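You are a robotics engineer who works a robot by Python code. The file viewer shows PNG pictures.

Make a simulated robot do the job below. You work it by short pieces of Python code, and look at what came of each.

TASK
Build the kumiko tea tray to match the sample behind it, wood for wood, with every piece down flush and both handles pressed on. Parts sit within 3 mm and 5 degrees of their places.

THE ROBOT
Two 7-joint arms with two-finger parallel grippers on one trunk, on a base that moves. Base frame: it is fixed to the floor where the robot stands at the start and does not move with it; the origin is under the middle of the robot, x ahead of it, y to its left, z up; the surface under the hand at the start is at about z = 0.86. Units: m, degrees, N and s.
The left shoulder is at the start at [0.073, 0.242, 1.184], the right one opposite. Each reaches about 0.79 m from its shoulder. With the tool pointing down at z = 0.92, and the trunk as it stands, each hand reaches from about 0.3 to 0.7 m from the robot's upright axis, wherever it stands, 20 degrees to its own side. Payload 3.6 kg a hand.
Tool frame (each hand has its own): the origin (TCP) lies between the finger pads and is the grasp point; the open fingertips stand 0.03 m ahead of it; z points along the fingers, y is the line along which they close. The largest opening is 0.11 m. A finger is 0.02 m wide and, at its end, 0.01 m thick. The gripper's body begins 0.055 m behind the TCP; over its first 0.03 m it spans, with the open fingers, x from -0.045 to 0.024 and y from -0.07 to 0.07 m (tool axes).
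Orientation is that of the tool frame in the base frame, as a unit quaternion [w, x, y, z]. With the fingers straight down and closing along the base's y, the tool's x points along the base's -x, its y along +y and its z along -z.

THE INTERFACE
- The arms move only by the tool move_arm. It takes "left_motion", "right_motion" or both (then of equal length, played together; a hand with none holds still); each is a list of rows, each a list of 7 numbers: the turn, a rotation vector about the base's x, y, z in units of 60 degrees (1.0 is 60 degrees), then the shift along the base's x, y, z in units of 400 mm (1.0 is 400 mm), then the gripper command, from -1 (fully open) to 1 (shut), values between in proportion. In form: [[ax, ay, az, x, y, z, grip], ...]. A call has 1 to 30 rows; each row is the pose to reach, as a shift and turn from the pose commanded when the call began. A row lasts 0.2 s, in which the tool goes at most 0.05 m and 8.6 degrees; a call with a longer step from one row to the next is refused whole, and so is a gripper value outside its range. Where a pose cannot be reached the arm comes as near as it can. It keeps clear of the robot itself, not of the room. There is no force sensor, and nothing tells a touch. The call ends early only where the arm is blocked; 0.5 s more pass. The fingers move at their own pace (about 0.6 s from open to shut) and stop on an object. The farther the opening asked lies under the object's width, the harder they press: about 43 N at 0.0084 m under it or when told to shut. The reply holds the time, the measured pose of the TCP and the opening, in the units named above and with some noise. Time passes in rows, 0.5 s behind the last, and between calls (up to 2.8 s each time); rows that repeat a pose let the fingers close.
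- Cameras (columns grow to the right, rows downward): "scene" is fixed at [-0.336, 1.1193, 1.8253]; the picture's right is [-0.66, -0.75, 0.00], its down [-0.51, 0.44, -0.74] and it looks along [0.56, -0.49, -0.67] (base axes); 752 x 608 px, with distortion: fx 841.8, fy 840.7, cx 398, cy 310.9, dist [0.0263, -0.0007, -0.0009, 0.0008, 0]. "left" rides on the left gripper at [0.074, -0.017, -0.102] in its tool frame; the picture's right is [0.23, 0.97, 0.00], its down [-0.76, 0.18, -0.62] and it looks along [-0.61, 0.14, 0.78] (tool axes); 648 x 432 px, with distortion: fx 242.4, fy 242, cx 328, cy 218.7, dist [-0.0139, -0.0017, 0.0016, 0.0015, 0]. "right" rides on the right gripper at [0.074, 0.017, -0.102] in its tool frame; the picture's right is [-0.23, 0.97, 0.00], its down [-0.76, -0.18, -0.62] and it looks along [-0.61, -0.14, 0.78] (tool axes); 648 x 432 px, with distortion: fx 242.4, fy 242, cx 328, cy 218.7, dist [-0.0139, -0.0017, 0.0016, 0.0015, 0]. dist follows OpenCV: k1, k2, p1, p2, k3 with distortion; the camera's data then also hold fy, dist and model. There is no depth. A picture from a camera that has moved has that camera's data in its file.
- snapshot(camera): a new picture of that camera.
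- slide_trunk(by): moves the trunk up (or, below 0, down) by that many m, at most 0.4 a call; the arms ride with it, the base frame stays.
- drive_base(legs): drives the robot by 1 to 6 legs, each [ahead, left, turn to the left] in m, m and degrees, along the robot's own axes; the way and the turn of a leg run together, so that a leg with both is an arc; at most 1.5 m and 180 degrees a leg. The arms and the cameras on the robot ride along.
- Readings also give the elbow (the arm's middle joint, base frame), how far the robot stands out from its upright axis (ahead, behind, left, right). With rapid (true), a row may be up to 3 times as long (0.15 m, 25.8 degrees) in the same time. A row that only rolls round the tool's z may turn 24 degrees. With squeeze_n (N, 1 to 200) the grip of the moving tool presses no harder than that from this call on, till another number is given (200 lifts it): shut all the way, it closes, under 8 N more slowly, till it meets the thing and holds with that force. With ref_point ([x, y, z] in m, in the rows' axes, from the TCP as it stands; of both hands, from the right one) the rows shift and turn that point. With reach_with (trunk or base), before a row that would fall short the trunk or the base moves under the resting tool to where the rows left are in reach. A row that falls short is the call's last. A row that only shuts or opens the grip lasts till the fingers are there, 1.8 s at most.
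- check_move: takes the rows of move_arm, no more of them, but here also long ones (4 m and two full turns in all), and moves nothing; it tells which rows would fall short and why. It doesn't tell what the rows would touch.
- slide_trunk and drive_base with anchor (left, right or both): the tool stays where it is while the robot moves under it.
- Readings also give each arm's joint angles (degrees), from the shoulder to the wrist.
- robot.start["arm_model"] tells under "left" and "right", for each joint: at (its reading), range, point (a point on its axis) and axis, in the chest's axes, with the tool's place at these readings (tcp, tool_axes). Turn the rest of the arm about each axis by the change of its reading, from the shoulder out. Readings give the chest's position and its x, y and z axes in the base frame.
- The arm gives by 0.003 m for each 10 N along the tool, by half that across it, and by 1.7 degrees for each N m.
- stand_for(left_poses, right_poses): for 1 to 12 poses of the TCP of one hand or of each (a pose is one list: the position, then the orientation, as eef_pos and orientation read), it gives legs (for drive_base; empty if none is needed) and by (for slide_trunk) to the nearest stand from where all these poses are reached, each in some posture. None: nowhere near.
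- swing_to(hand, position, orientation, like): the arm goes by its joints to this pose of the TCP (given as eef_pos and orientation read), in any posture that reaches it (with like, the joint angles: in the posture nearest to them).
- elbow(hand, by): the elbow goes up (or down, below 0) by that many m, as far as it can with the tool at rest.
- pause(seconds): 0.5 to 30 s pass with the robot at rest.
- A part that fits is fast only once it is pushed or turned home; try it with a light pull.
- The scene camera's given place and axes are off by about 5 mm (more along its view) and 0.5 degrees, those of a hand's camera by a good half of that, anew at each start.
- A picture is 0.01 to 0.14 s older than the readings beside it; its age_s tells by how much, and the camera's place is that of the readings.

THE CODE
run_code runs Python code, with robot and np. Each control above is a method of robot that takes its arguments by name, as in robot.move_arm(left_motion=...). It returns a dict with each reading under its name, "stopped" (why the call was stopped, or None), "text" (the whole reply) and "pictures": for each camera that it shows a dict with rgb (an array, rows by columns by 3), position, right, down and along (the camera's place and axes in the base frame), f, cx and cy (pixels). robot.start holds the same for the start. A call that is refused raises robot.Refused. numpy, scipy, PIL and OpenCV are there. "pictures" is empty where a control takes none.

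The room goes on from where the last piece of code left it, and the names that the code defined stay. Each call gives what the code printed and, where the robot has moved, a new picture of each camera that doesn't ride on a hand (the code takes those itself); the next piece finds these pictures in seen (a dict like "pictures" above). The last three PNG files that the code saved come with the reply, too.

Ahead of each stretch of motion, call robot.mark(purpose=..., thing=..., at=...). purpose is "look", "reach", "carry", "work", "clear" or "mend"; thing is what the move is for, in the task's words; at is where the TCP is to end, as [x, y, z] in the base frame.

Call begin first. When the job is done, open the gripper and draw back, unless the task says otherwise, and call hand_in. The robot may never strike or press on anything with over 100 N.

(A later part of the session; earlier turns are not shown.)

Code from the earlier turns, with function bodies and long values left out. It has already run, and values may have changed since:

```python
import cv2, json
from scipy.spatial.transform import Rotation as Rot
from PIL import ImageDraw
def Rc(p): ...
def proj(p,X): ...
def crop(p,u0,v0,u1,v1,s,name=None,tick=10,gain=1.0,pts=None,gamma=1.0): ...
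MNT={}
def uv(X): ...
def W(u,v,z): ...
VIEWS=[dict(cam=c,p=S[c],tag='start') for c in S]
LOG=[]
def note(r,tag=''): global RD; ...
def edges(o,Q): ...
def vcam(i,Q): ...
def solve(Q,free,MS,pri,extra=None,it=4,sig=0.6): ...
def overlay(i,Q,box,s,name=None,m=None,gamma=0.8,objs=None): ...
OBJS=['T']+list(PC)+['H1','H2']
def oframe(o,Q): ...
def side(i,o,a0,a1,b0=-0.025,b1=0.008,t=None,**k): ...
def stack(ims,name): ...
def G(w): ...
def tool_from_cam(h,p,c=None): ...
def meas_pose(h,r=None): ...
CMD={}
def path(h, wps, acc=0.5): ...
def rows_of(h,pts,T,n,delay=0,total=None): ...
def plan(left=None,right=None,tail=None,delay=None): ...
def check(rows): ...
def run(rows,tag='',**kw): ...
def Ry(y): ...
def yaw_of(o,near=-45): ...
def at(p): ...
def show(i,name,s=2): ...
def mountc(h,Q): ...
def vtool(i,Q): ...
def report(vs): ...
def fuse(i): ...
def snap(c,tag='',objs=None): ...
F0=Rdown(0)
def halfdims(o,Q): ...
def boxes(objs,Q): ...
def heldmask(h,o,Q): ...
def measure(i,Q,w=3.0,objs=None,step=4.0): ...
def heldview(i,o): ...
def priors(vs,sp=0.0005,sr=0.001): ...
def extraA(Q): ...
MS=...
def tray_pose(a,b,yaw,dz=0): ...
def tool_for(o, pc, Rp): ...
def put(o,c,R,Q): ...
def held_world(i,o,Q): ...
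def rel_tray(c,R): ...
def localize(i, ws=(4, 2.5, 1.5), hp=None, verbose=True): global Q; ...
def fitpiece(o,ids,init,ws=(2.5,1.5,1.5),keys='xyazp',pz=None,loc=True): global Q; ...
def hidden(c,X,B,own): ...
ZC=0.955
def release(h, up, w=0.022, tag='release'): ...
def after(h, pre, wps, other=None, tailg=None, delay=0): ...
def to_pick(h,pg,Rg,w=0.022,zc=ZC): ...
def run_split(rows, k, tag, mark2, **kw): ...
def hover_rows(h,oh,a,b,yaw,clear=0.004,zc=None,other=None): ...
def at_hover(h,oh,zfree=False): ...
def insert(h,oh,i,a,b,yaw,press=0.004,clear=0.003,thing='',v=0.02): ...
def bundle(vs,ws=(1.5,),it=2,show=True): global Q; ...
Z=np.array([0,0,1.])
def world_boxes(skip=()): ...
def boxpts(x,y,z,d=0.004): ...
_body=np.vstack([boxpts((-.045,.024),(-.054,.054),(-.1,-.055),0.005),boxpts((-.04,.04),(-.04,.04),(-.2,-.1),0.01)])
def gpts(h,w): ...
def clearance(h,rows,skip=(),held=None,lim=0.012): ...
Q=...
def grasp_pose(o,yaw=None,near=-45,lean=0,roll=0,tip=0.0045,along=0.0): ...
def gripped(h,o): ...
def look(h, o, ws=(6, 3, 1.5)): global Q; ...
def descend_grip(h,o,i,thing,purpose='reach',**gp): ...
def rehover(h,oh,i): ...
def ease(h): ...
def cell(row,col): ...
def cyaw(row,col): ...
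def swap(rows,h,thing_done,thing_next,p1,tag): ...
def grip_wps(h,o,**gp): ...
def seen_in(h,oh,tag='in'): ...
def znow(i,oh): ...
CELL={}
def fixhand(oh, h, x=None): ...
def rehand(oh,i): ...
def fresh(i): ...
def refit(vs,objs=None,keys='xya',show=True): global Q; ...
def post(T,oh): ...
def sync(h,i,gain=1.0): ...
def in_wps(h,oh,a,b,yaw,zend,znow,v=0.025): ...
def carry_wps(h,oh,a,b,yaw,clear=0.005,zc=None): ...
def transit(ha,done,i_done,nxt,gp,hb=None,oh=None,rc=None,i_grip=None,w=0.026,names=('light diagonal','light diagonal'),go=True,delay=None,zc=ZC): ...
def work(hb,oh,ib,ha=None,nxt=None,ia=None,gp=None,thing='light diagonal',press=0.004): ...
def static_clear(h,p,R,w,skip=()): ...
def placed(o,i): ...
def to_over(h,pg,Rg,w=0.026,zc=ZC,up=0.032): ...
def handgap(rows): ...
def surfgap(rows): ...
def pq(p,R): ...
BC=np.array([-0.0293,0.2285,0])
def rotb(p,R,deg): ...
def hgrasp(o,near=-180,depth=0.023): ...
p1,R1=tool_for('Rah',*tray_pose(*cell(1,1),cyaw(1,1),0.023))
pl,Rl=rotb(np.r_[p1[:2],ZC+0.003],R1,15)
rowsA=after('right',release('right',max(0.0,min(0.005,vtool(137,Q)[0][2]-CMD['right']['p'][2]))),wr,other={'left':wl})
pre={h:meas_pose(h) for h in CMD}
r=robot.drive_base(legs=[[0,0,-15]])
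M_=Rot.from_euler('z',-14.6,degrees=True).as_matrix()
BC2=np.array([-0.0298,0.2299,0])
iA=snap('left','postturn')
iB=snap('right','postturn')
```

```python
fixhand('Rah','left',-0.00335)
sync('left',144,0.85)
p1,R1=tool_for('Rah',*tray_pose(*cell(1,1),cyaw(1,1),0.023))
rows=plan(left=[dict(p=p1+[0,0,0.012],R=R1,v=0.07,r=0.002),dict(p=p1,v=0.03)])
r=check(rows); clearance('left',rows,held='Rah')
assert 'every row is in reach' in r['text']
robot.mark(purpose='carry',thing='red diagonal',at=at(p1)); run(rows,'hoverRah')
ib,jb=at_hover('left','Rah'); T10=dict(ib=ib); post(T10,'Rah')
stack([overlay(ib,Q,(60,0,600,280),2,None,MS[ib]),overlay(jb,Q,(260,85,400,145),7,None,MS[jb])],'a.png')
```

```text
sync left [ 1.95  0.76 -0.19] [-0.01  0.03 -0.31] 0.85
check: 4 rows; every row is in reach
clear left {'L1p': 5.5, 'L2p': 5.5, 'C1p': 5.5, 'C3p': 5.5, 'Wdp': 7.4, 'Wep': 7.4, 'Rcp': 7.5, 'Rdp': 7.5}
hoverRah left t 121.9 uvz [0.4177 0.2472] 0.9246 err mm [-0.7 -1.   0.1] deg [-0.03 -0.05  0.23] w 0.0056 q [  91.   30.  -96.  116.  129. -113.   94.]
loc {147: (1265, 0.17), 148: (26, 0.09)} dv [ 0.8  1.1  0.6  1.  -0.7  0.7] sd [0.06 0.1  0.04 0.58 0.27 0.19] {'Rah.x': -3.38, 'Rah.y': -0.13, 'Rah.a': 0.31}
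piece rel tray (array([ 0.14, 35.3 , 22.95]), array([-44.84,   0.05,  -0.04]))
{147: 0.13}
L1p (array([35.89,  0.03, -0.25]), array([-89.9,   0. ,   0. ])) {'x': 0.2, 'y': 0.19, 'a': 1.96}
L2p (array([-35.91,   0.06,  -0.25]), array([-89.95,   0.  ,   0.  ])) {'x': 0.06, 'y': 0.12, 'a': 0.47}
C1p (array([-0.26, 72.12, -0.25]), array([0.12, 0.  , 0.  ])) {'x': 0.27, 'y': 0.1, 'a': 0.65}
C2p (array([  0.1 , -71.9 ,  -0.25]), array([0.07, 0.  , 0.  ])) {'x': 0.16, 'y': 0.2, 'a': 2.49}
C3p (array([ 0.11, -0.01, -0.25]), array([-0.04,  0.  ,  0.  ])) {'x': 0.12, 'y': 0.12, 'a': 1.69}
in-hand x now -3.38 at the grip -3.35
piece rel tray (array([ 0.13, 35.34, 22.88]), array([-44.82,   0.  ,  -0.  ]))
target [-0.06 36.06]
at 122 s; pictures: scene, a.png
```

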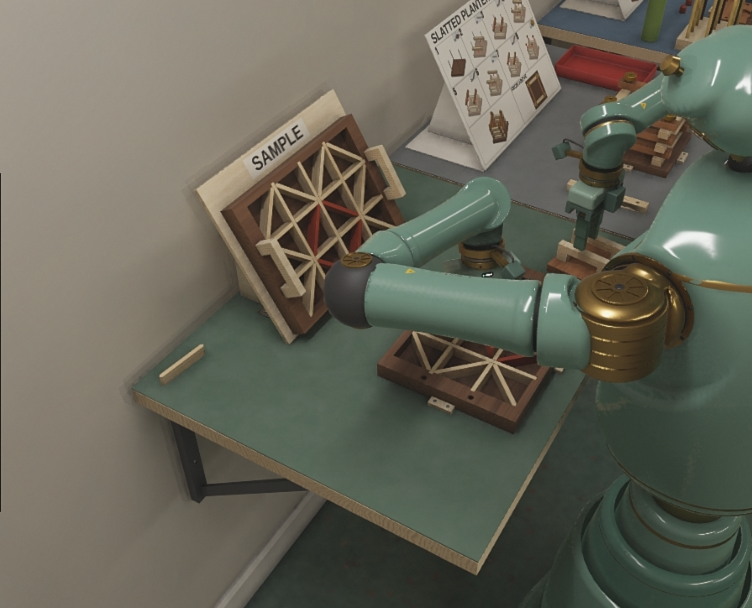

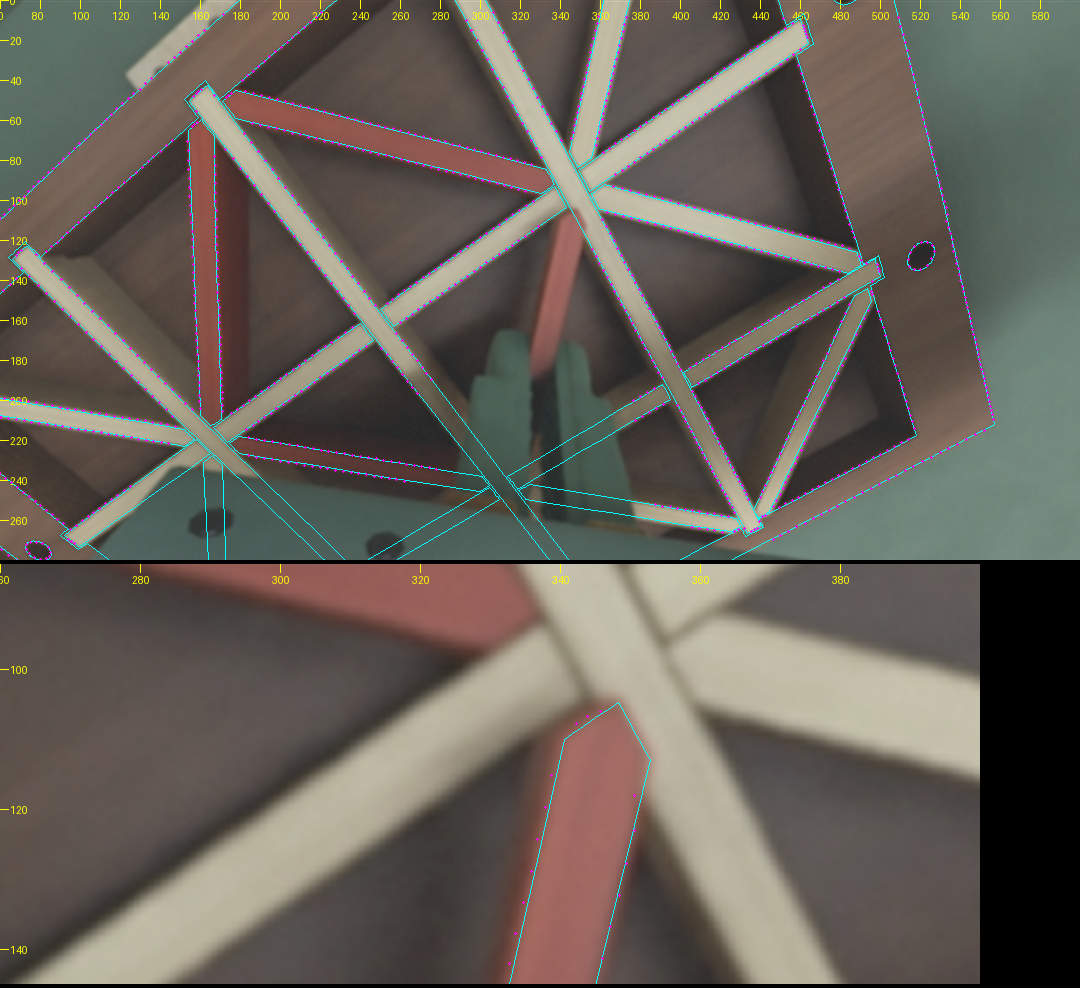

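```python
K10=work('left','Rah',T10['ib'],thing='red diagonal')
```

```text
sync left [ 0.28 -0.76 -0.12] [-0.    0.    0.18] 0.82
insertRah left t 123.4 uvz [0.4176 0.2474] 0.9024 err mm [-0.8 -0.8  4.9] deg [0.21 0.01 0.21] w 0.0056 q [  88.   30.  -97.  115.  125. -112.   93.]
loc {149: (1196, 0.27), 150: (28, 0.1)} dv [ 1.3  0.9  1.   2.  -2.1 -0.7] sd [0.05 0.08 0.03 0.56 0.26 0.19] {'Rah.x': -2.79, 'Rah.y': -0.13, 'Rah.a': -0.07}
piece rel tray (array([ 0.37, 35.49, -0.08]), array([-44.87,   0.17,  -0.  ]))
{'ib': 149}
at 123 s; pictures: scene, a.png
```

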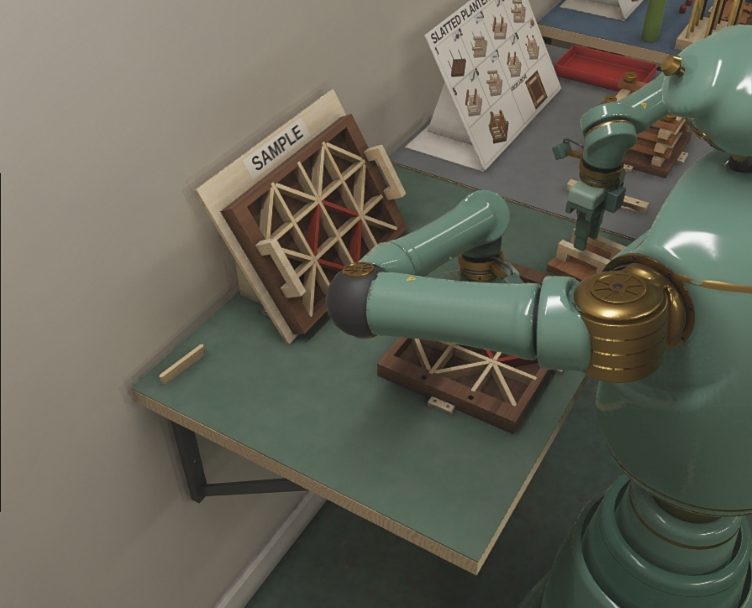

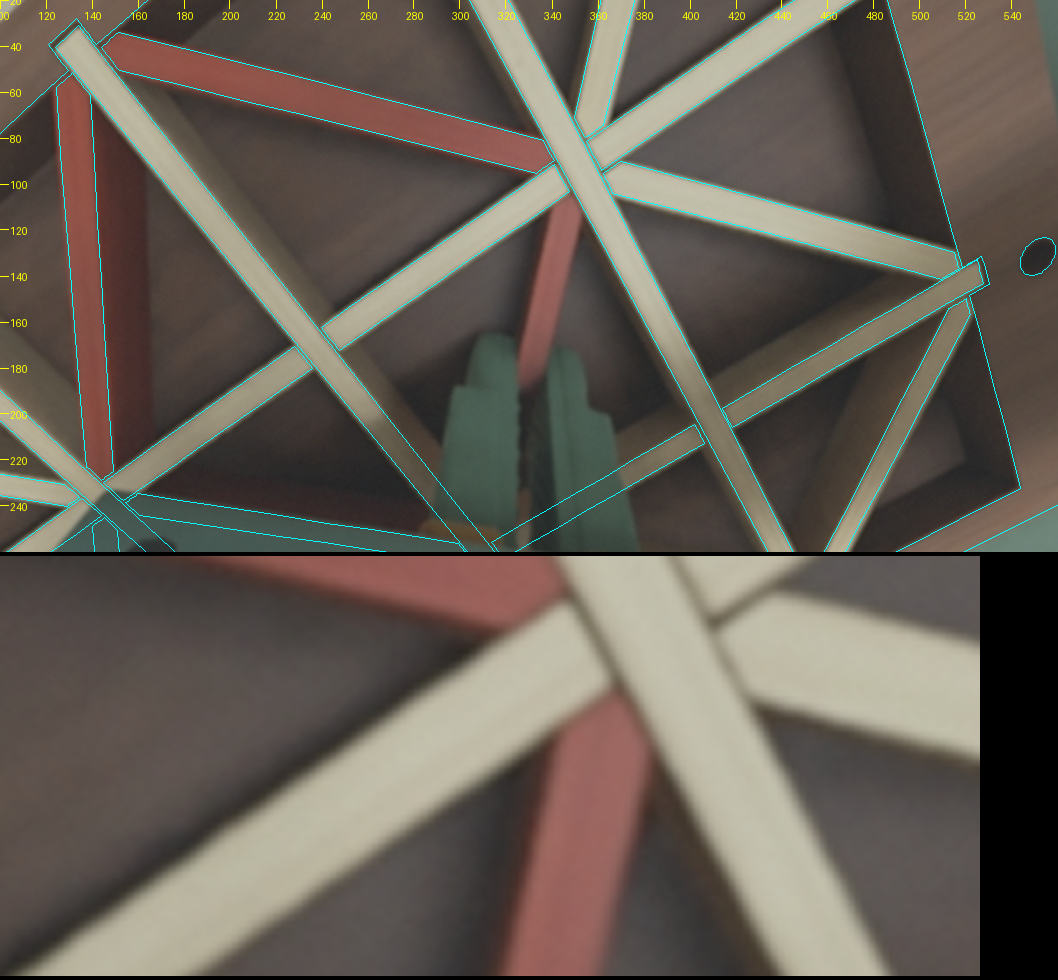

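```python
print(_body.min(0),_body.max(0))
placed('Ra',149)
iR=snap('right','seeRa'); localize(iR)
im1=overlay(iR,Q,(0,100,200,280),5,None)
def wallov(i,box,s):
    cam=vcam(i,Q); im=VIEWS[i]['p']['rgb'].copy(); x0,y0,x1,y1=box
    im=cv2.resize(im[y0:y1,x0:x1],None,fx=s,fy=s,interpolation=cv2.INTER_CUBIC)
    for u,col in((0.8405,(255,0,0)),(0.8305,(255,255,0))):
        P=proj(cam,np.array([W(u,v,0.860) for v in np.linspace(0.42,0.63,22)]))
        for p in P: cv2.circle(im,(int((p[0]-x0+.5)*s),int((p[1]-y0+.5)*s)),2,col,-1)
    return im
from PIL import Image
a=wallov(134,(0,0,648,260),2); b=wallov(139,(0,0,648,260),2)
Image.fromarray(np.vstack([a,b])).save('b.png'); stack([im1],'a.png')
```

```text
[-0.045 -0.054 -0.2  ] [ 0.04   0.054 -0.055]
loc {151: (1183, 0.13)} dv [-0.5 -0.3 -0.1 -0.9 -1.4  0.6] sd [0.09 0.11 0.09 0.48 0.39 0.3 ] {}
at 123 s; pictures: b.png, a.png
```

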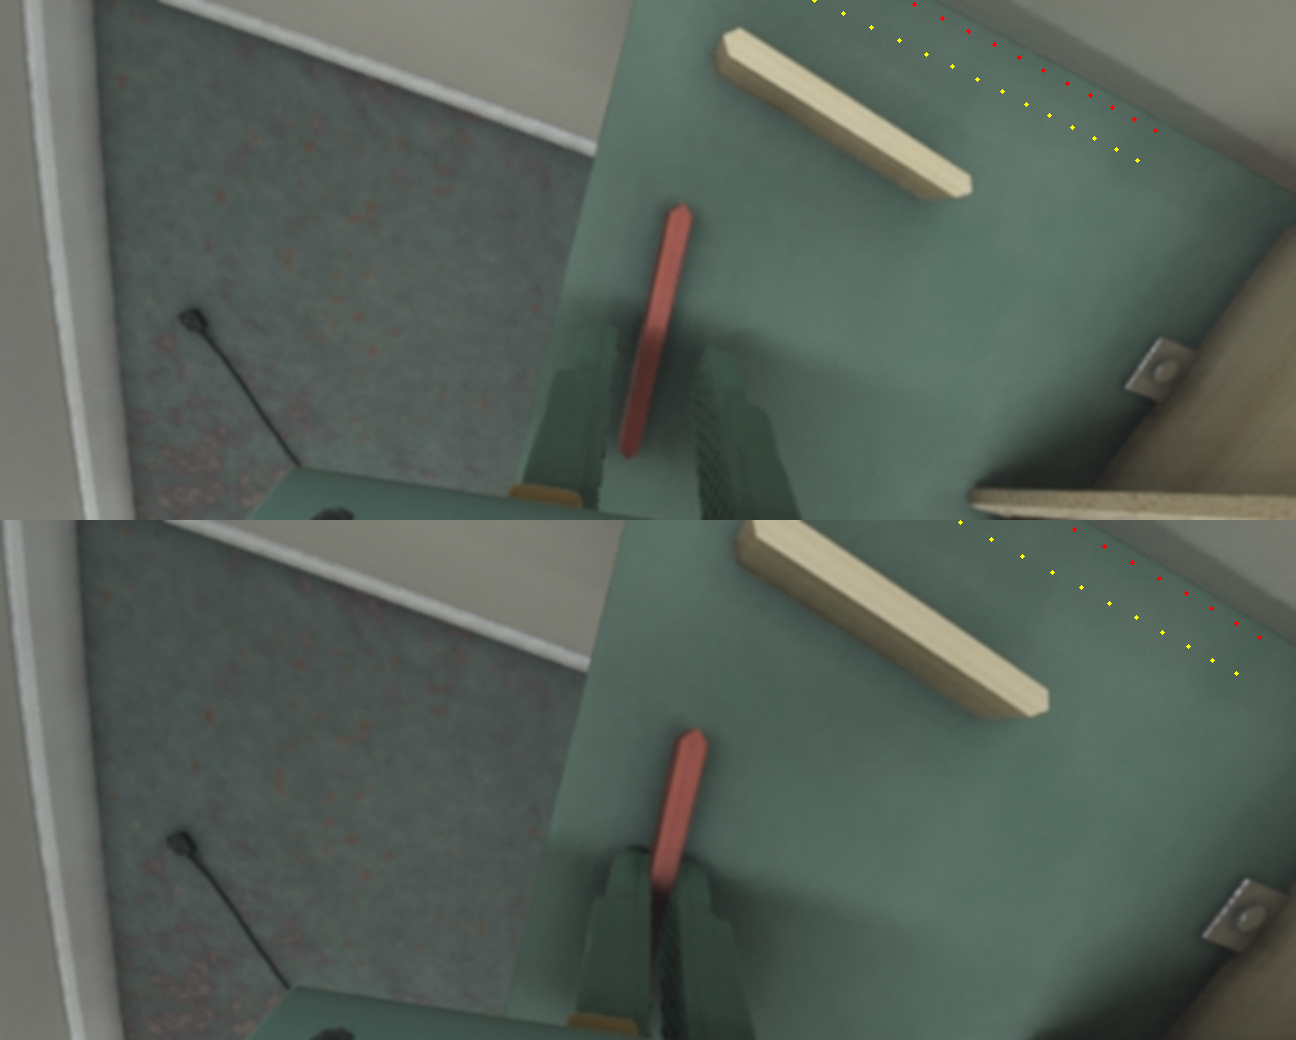

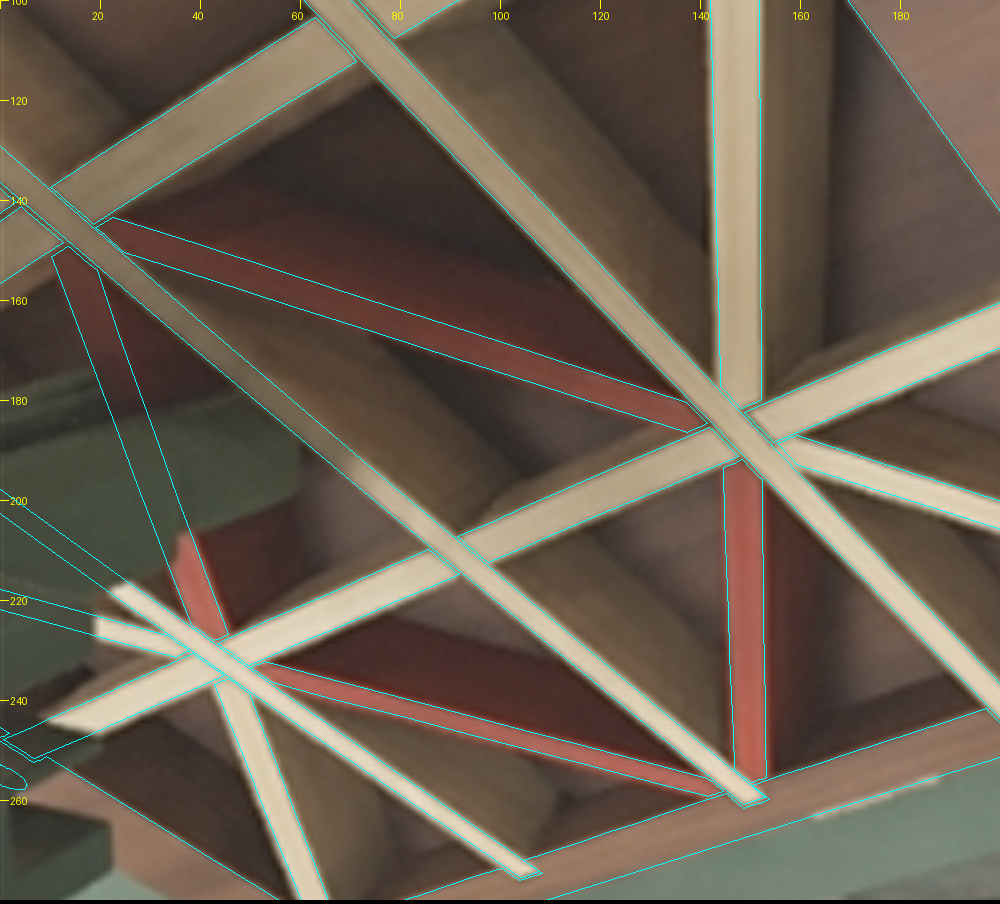

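```python
gpWa=dict(near=-90,roll=-19,tip=0.0085)
pg,Rg=grasp_pose('Wa',**gpWa); print(uv(pg),pg[2],static_clear('left',pg,Rg,0.018,('Wa',)),static_clear('left',pg,Rg,0.018))
m=MNT['left']; camh=dict(VIEWS[149]['p']); camh['position']=m['position']; camh['right'],camh['down'],camh['along']=Rc(m)
print(proj(camh,np.array([[0.024,s*y,-0.055] for y in(0.054,0.07) for s in(-1,1)])))
phv=pg-0.035*Rg[:,2]; R0_=CMD['left']['R']; p0=CMD['left']['p']
Rm=Rot.from_rotvec(0.65*Rot.from_matrix(Rg@R0_.T).as_rotvec()).as_matrix()@R0_
wl=[dict(p=np.r_[p0[:2],ZC],v=0.16,r=0.03),dict(p=W(0.60,0.515,ZC),R=Rm,r=0.09,g=G(0.018)),dict(p=pg-0.06*Rg[:,2],R=Rg,r=0.025),dict(p=phv,v=0.07)]
rowsB=after('left',release('left',max(0.0,min(0.005,vtool(149,Q)[0][2]-p0[2]))),wl)
check(rowsB); clearance('left',rowsB,('Rap',),lim=0.04)
print(robot.check_move(left_motion=[np.r_[Rot.from_matrix(Rg@R0_.T).as_rotvec(degrees=True)/60,(pg-p0)/0.4,0].tolist()])['text'])
```

```text
[0.7918 0.5305] 0.8969774060107681 {'wall': 12.3, 'table': 2.3} {'wall': 12.3, 'table': 2.3, 'Wa': 3.3}
[[143.9724 227.1642]
 [507.9287 285.7487]
 [ 76.887  216.1951]
 [549.0278 292.2725]]
check: 18 rows; every row is in reach
clear left {'table': 5.9, 'floor': -2.0, 'L1p': 8.0, 'L2p': 10.9, 'C1p': 11.1, 'C3p': 8.2, 'Rcp': 37.8, 'Rdp': 30.9, 'Wdp': 37.8, 'Wep': 30.8, 'Wbp': 37.3, 'rim': 36.4, 'wall': 23.6, 'Wa': 26.8}
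every row is in reach
at 123 s; pictures: scene
```

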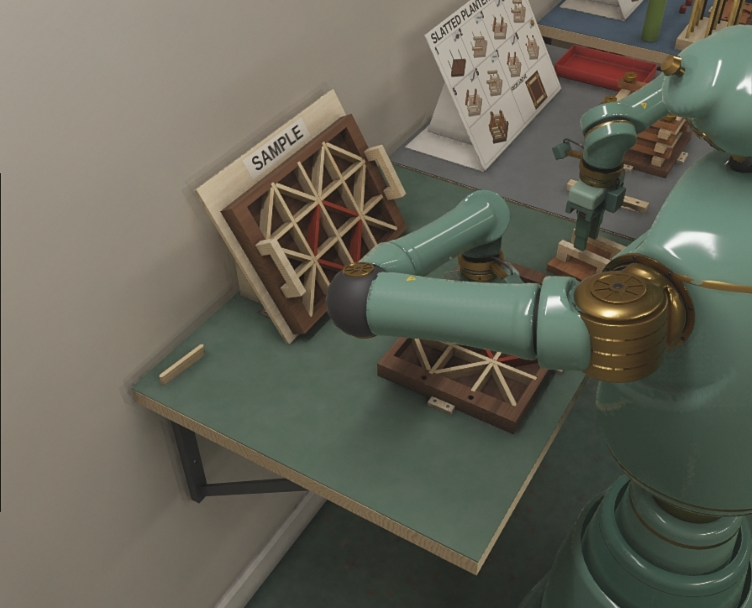

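```python
r=swap(rowsB,'left','red diagonal','light diagonal',pg,'toWa')
ia,ok=look('left','Wa'); print(ia,ok)
p,R=vtool(ia,Q); print(np.round((p-CMD['left']['p'])*1000,2))
im=overlay(ia,Q,(0,0,648,330),2,None); d=ImageDraw.Draw(im)
for q in proj(vcam(ia,Q),np.array([W(0.8425,v,0.860) for v in np.linspace(0.42,0.63,22)])): d.ellipse([q[0]*2-2,q[1]*2-2,q[0]*2+2,q[1]*2+2],fill=(255,0,0))
im.save('a.png')
```

```text
toWa/rel left t 124.1 uvz [0.4175 0.2467] 0.9002 err mm [-0.6 -1.5 -1.4] deg [ 0.16  0.04 -0.26] w 0.0216 q [  88.   29.  -97.  115.  125. -112.   92.]
toWa left t 128.3 uvz [0.7797 0.531 ] 0.9306 err mm [-0.5 -1.1  0.5] deg [-0.03 -0.16  0.1 ] w 0.0186 q [ 76.  50. -62.  58.  94. -86. -52.]
loc {152: (0, None)} dv [0. 0. 0. 0. 0. 0.] sd [1.  1.  1.  1.2 1.2 1.2] {}
Wa moved mm [1.09 0.08] deg -0.21 n 63 res 0.07
152 True
[-0.73 -0.78  1.13]
at 128 s; pictures: scene, a.png
```

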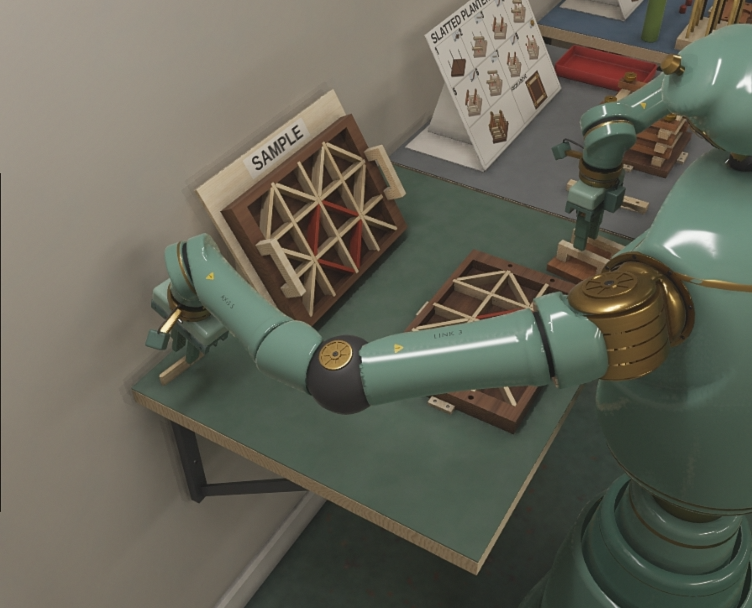

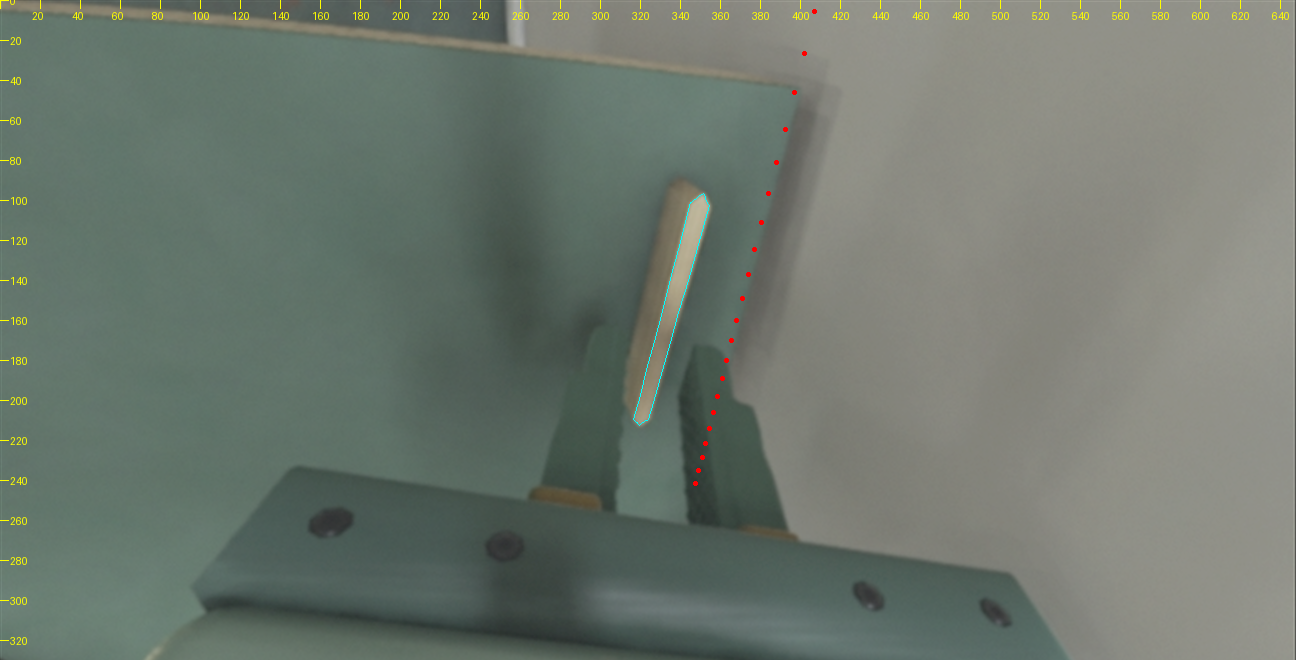

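```python
sync('left',152,0.6)
pg,Rg=grasp_pose('Wa',**gpWa)
rows=plan(left=[dict(p=pg-0.02*Rg[:,2],R=Rg,v=0.06,r=0.004),dict(p=pg,v=0.06)],tail={'left':G(0.018)})
rows['left']=np.vstack([rows['left'],np.r_[rows['left'][-1,:6],1.0]])
cl=clearance('left',rows,('Wa',),lim=0.02); r=check(rows); assert 'every row is in reach' in r['text']
robot.mark(purpose='reach',thing='light diagonal',at=at(pg)); run(rows,'gripWa')
iW=snap('left','gripWa'); iS=snap('scene','gripWa')
stack([crop(VIEWS[iW]['p'],260,70,400,200,6,tick=10,gamma=0.8),crop(VIEWS[iS]['p'],140,310,240,400,8,tick=10,gamma=0.8)],'a.png'); print(iW,iS)
```

```text
sync left [-0.73 -0.78  1.13] [-0.05 -0.21  0.07] 0.6
clear left {'wall': 11.2, 'table': 2.3}
check: 6 rows; every row is in reach
gripWa left t 130.1 uvz [0.7935 0.5297] 0.8966 err mm [ 0.8 -0.3 -0.4] deg [-0.13 -0.15 -0.12] w 0.0058 q [ 75.  45. -61.  48.  91. -81. -60.]
153 154
at 130 s; pictures: scene, a.png
```

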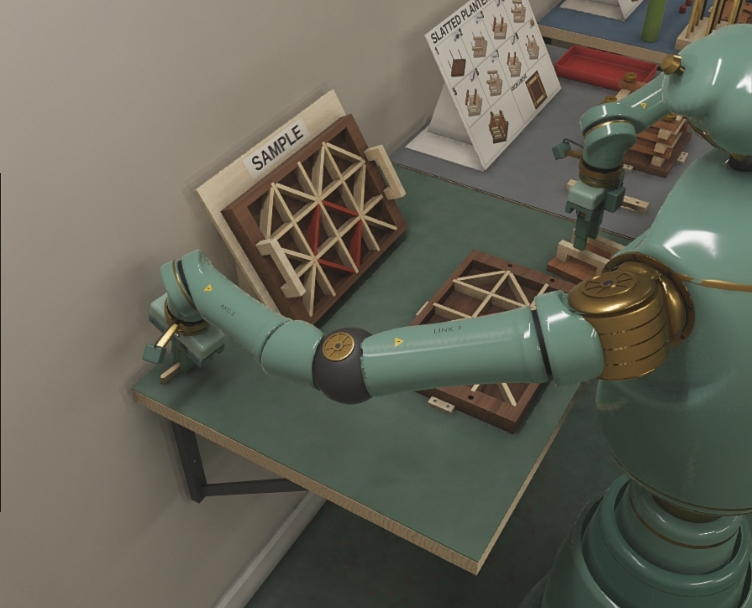

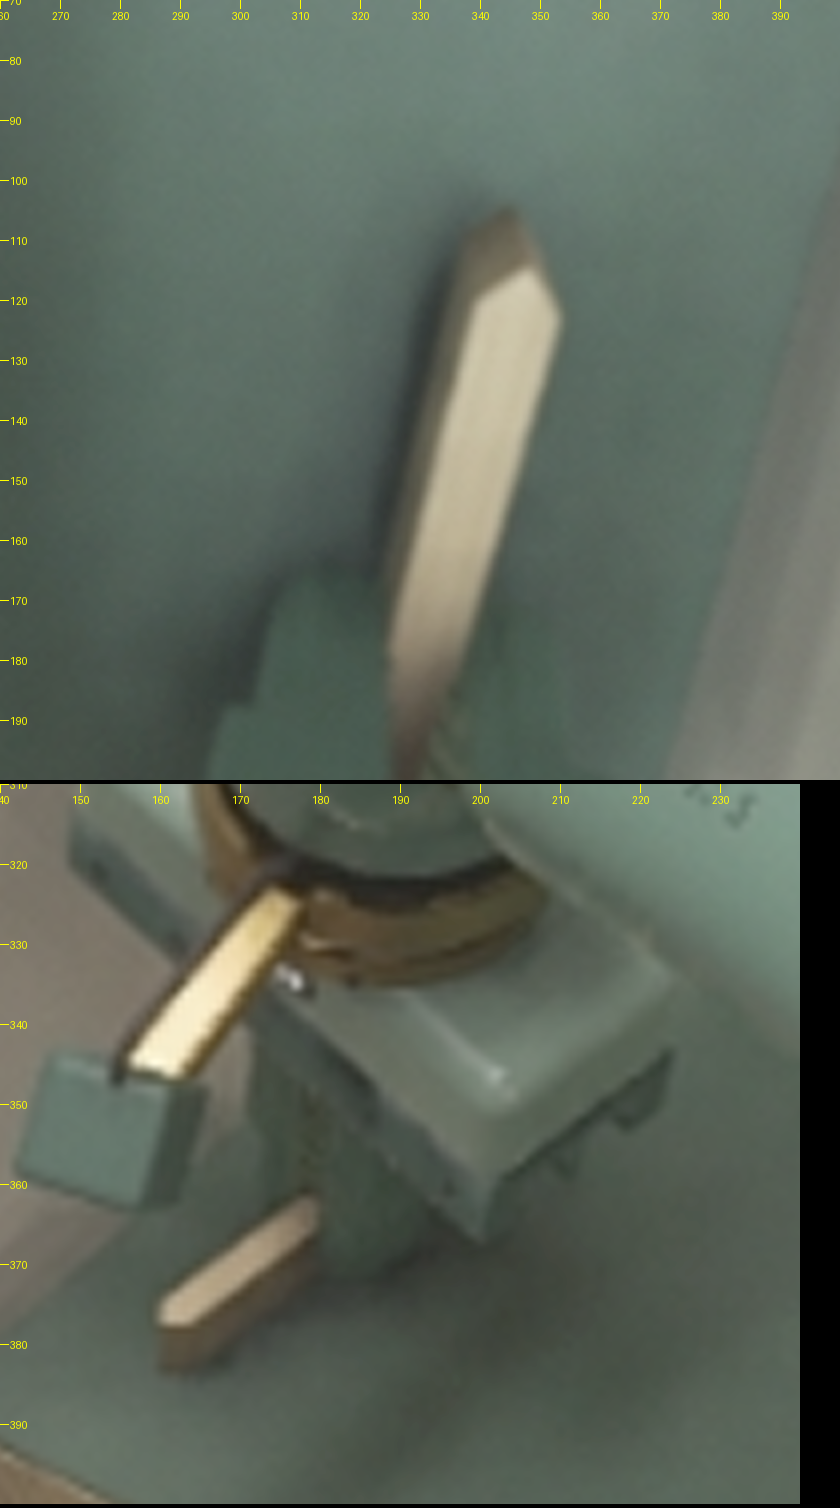

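```python
OBJS.remove('Wa'); VIEWS[iW]['objs']=[o for o in VIEWS[iW]['objs'] if o!='Wa']
p,R=vtool(iW,Q); zt=Q['zs']-0.018; ztip=(p+0.03*R[:,2])[2]; cr=-R[2,2]
zin=-(0.03+(ztip-zt-Q['th']*np.sqrt(1-cr**2))/cr-0.018); xin=float(R[:,0]@(oframe('Wa',Q)[0]-Z*0.009-p))
print('ztip',ztip,'zin',zin,'x along tool',xin,F0, 'pitch',np.degrees(np.arcsin(R[2,0])))
Q['Wah.x'],Q['Wah.y'],Q['Wah.z'],Q['Wah.a'],Q['Wah.p']=F0[0,0]*xin,0.,zin,0.,0.
# pitch: the piece lay level
ax=R[:,0].copy(); ax[2]=0; ax/=np.linalg.norm(ax); axh=F0@R.T@ax; axh*=np.sign(axh[0]); Q['Wah.p']=-np.arcsin(axh[2]); print('pitch in hand',np.degrees(Q['Wah.p']))
jW=heldview(iW,'Wah')
def heldfit(j,o,pri,ws=(5,2.5,1.5)):
    Q2=dict(Q)
    for w in ws:
        m=measure(j,Q2,w); Q2,sd,r0=solve(Q2,list(pri),{j:m},pri,it=3)
    print(o,j,{k:round(float(Q2[k])*1000,2) for k in pri},{k:round(float(sd[k])*1000,2) for k in pri},len(r0[j]),round(float(np.median(np.abs(r0[j]))),2)); return Q2,m
for j,v in enumerate(VIEWS):
    if v.get('pseudo') is not None and v['cam']=='left' and v['objs'][0][0]=='W' and VIEWS[v['pseudo']]['tag'].startswith('grip'):
        o=v['objs'][0]; print('z',round(Q[o+'.z']*1000,2),'p',round(np.degrees(Q[o+'.p']),1),end=' ')
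        Q2,m=heldfit(j,o,{o+'.x':(Q[o+'.x'],0.003),o+'.y':(0,0.001),o+'.a':(0,0.005)})
overlay(jW,Q2,(260,70,400,200),7,'a.png',m)
```

```text
ztip 0.8689283990430624 zin -0.02021513349662597 x along tool 0.0005932554462370905 [[-1.  0.  0.]
 [ 0.  1.  0.]
 [ 0.  0. -1.]] pitch -0.12014597461817236
pitch in hand 0.1135564339887925
z -18.9 p -14.9 Wkh 45 {'Wkh.x': -4.74, 'Wkh.y': 0.04, 'Wkh.a': -0.1} {'Wkh.x': 0.17, 'Wkh.y': 0.14, 'Wkh.a': 4.21} 31 0.34
z -16.31 p 0.2 Wbh 76 {'Wbh.x': -0.35, 'Wbh.y': -0.06, 'Wbh.a': -0.75} {'Wbh.x': 0.15, 'Wbh.y': 0.17, 'Wbh.a': 4.49} 24 0.25
z -16.51 p -0.1 Wdh 125 {'Wdh.x': -0.25, 'Wdh.y': 0.01, 'Wdh.a': -0.55} {'Wdh.x': 0.16, 'Wdh.y': 0.17, 'Wdh.a': 4.46} 23 0.24
z -20.22 p 0.1 Wah 155 {'Wah.x': 0.67, 'Wah.y': 0.04, 'Wah.a': -0.18} {'Wah.x': 0.17, 'Wah.y': 0.17, 'Wah.a': 4.51} 22 0.22
at 130 s; pictures: a.png
```

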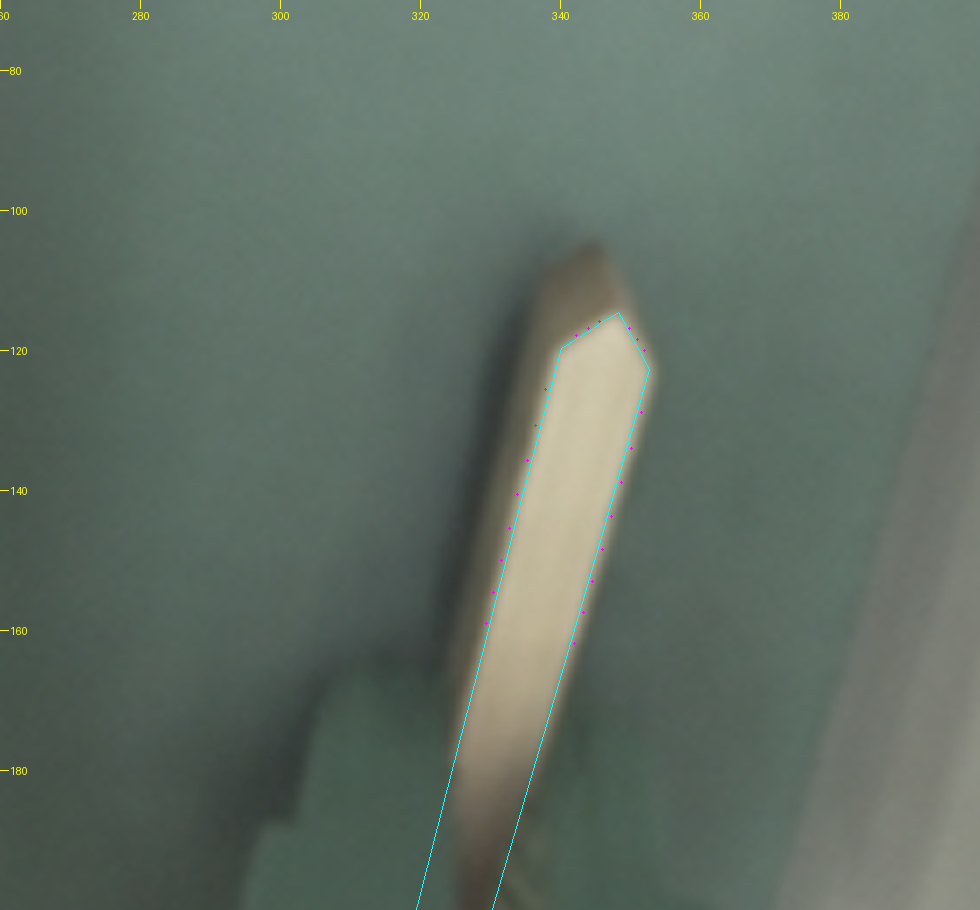

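```python
Q['Wah.z']=-0.0200; Q['Wah.p']=0.001; fixhand('Wah','left',0.00085); CELL['Wah']=(0,2); print(cyaw(0,2))
sync('left',iW,0.4)
p1,R1=tool_for('Wah',*tray_pose(*cell(0,2),cyaw(0,2),0.023)); p0=CMD['left']['p']; R0_=CMD['left']['R']; zc=ZC+0.005
Rm=Rot.from_rotvec(0.45*Rot.from_matrix(R1@R0_.T).as_rotvec()).as_matrix()@R0_
wl=[dict(p=p0-0.06*R0_[:,2],v=0.14,r=0.03),dict(p=W(0.565,0.50,zc),R=Rm,r=0.1),dict(p=np.r_[p1[:2],zc],R=R1,r=0.018),dict(p=p1+[0,0,0.012],v=0.06,r=0.002),dict(p=p1,v=0.03)]
rows=plan(left=wl); r=check(rows); cl=clearance('left',rows,held='Wah',lim=0.04)
handgap({'left':rows['left'],'right':np.zeros_like(rows['left'])})
```

```text
-45
sync left [-0.11 -0.53  0.31] [-0.1  -0.09 -0.21] 0.4
check: 19 rows; every row is in reach
clear left {'wall': 11.3, 'table': -0.0, 'rim': 5.0, 'C1p': 35.7, 'Wbp': 35.6, 'Wep': 7.6, 'L1p': 5.5, 'C3p': 5.5, 'Rap': 14.3, 'C2p': 5.5, 'Wgp': 7.2, 'Rdp': 7.3, 'floor': 23.0}
hand gap 0.237 surfaces 0.122
at 130 s; pictures: scene
```

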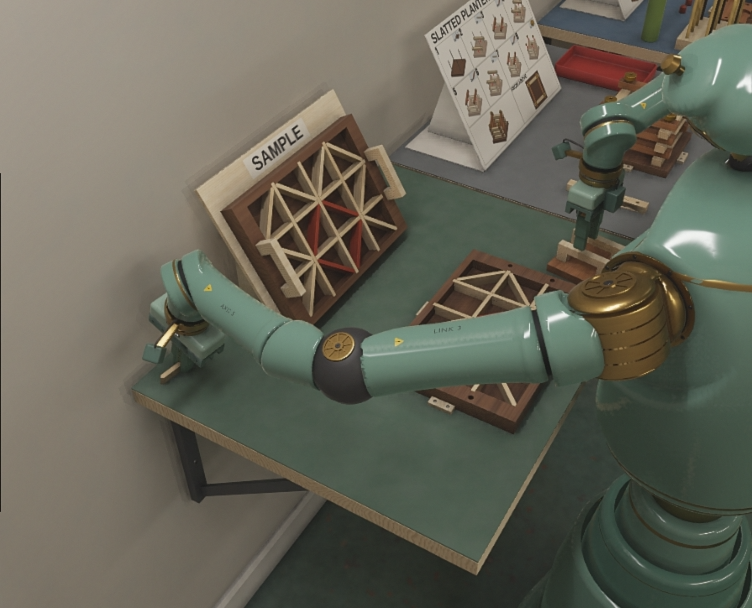

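```python
robot.mark(purpose='carry',thing='light diagonal',at=at(p1)); run(rows,'carryWah')
ib,jb=at_hover('left','Wah'); T11=dict(ib=ib); post(T11,'Wah')
iR=snap('right','seeWa'); localize(iR); iS=snap('scene','seeWa')
put('Wax',*held_world(ib,'Wah',Q),Q)
print(proj(vcam(iR,Q),np.array([oframe('Wax',Q)[0]])),proj(vcam(iS,Q),np.array([oframe('Wax',Q)[0]])),ib,iR,iS)
stack([overlay(ib,Q,(60,0,600,280),2,None,MS[ib]),overlay(jb,Q,(260,85,400,145),7,None,MS[jb]),overlay(iR,Q,(0,0,300,160),3.5,None,objs=VIEWS[iR]['objs']+['Wax'])],'a.png')
```

```text
carryWah left t 134.4 uvz [0.4833 0.1824] 0.9266 err mm [-1.4  0.  -2.4] deg [ 0.08 -0.2  -0.23] w 0.0058 q [  86.   25.  -88.  106.  114. -110.   86.]
loc {156: (1091, 0.19), 157: (9, 0.12)} dv [ 1.1 -0.   0.3 -1.   0.7 -0.6] sd [0.07 0.1  0.05 0.68 0.35 0.22] {'Wah.x': 0.27, 'Wah.y': 0.17, 'Wah.a': -1.47}
piece rel tray (array([ 71.45, -34.25,  20.73]), array([-45.4 ,  -0.11,   0.17]))
{156: 0.16}
L1p (array([35.92,  0.1 , -0.25]), array([-89.94,   0.  ,   0.  ])) {'x': 0.09, 'y': 0.25, 'a': 0.56}
L2p (array([-36.02,  -0.  ,  -0.25]), array([-89.98,   0.  ,   0.  ])) {'x': 0.11, 'y': 0.19, 'a': 0.96}
C1p (array([-0.52, 72.1 , -0.25]), array([0.04, 0.  , 0.  ])) {'x': 0.18, 'y': 0.15, 'a': 2.09}
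C2p (array([  0.1 , -71.81,  -0.25]), array([0.01, 0.  , 0.  ])) {'x': 0.38, 'y': 0.14, 'a': 1.21}
C3p (array([-0.2 , -0.15, -0.25]), array([0.11, 0.  , 0.  ])) {'x': 0.27, 'y': 0.12, 'a': 1.27}
in-hand x now 0.27 at the grip 0.85
piece rel tray (array([ 71.73, -34.82,  20.67]), array([-45.36,  -0.08,   0.12]))
target [ 71.88 -35.91]
loc {158: (1232, 0.11)} dv [-1.1 -0.1 -0.3 -0.9 -1.   0.1] sd [0.08 0.11 0.09 0.48 0.36 0.29] {}
[[-47.4243  84.9903]] [[463.0365 289.4552]] 156 158 159
at 134 s; pictures: scene, a.png
```

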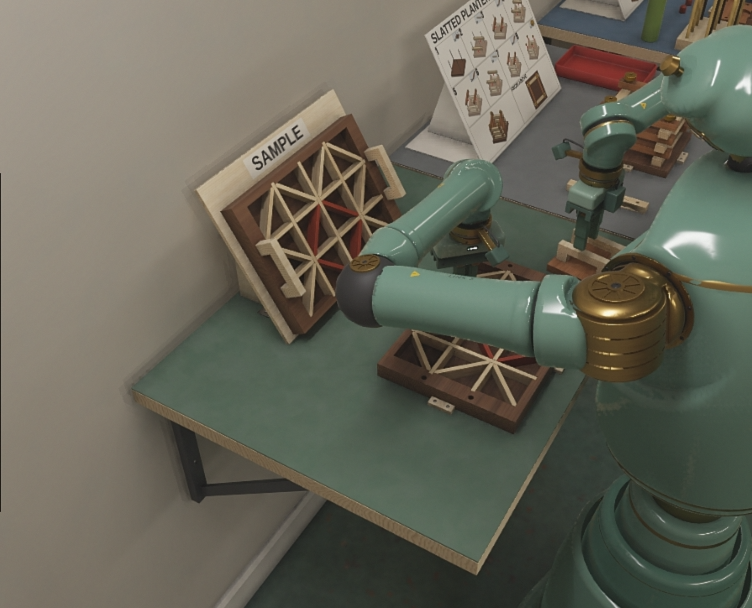

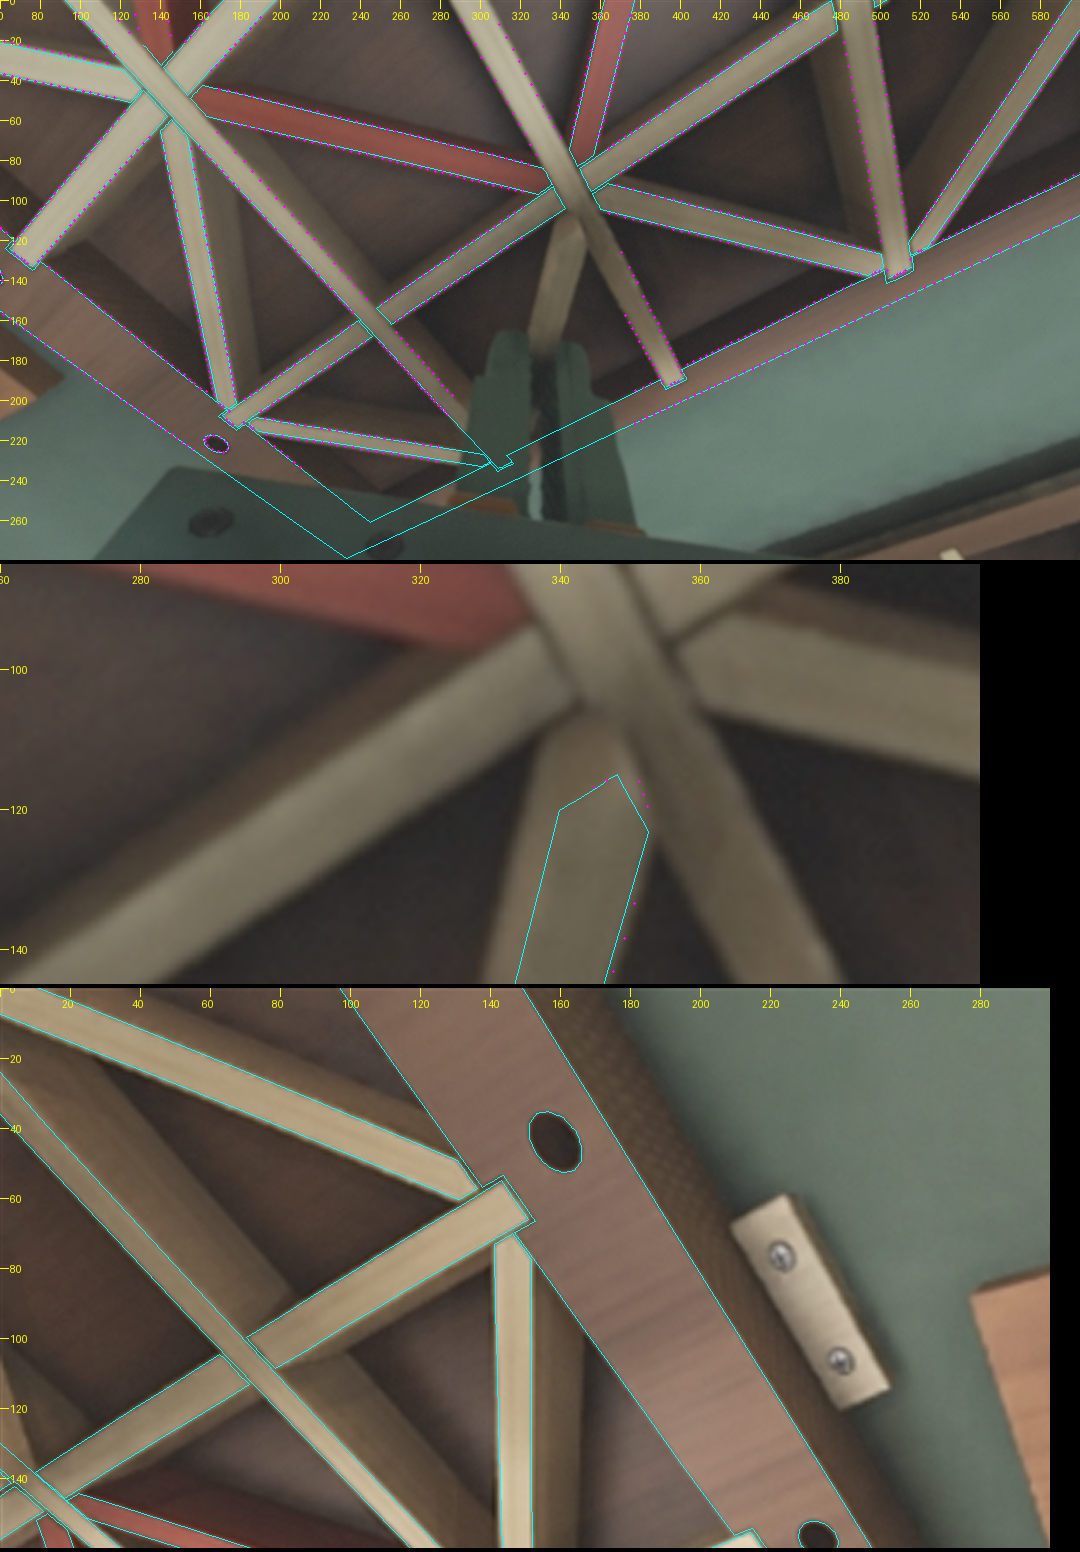

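```python
def enh(i,box,s,lo=None,hi=None):
    x0,y0,x1,y1=box; a=VIEWS[i]['p']['rgb'][y0:y1,x0:x1].astype(np.float32)
    lo=np.percentile(a,2) if lo is None else lo; hi=np.percentile(a,99) if hi is None else hi
    a=cv2.resize(a,None,fx=s,fy=s,interpolation=cv2.INTER_CUBIC); return Image.fromarray(np.clip((a-lo)/(hi-lo)*255,0,255).astype(np.uint8))
box=(315,95,370,175); ims=[]
for i,j,lo,hi in((iW,jW,None,None),(ib,jb,40,110)):
    for draw in(0,1):
        im=enh(i,box,8,lo,hi)
        if draw:
            d=ImageDraw.Draw(im)
            for A,B in edges('Wah',Q):
                for dz in(0,-0.018):
                    q=proj(vcam(j,Q),np.array([A,B])+[0,0,dz]); d.line([tuple(t) for t in (q-box[:2])*8],fill=(0,255,255) if dz==0 else (255,0,255))
        ims.append(np.array(im))
Image.fromarray(np.hstack(ims)).save('a.png')
```

```text
at 134 s; pictures: a.png
```

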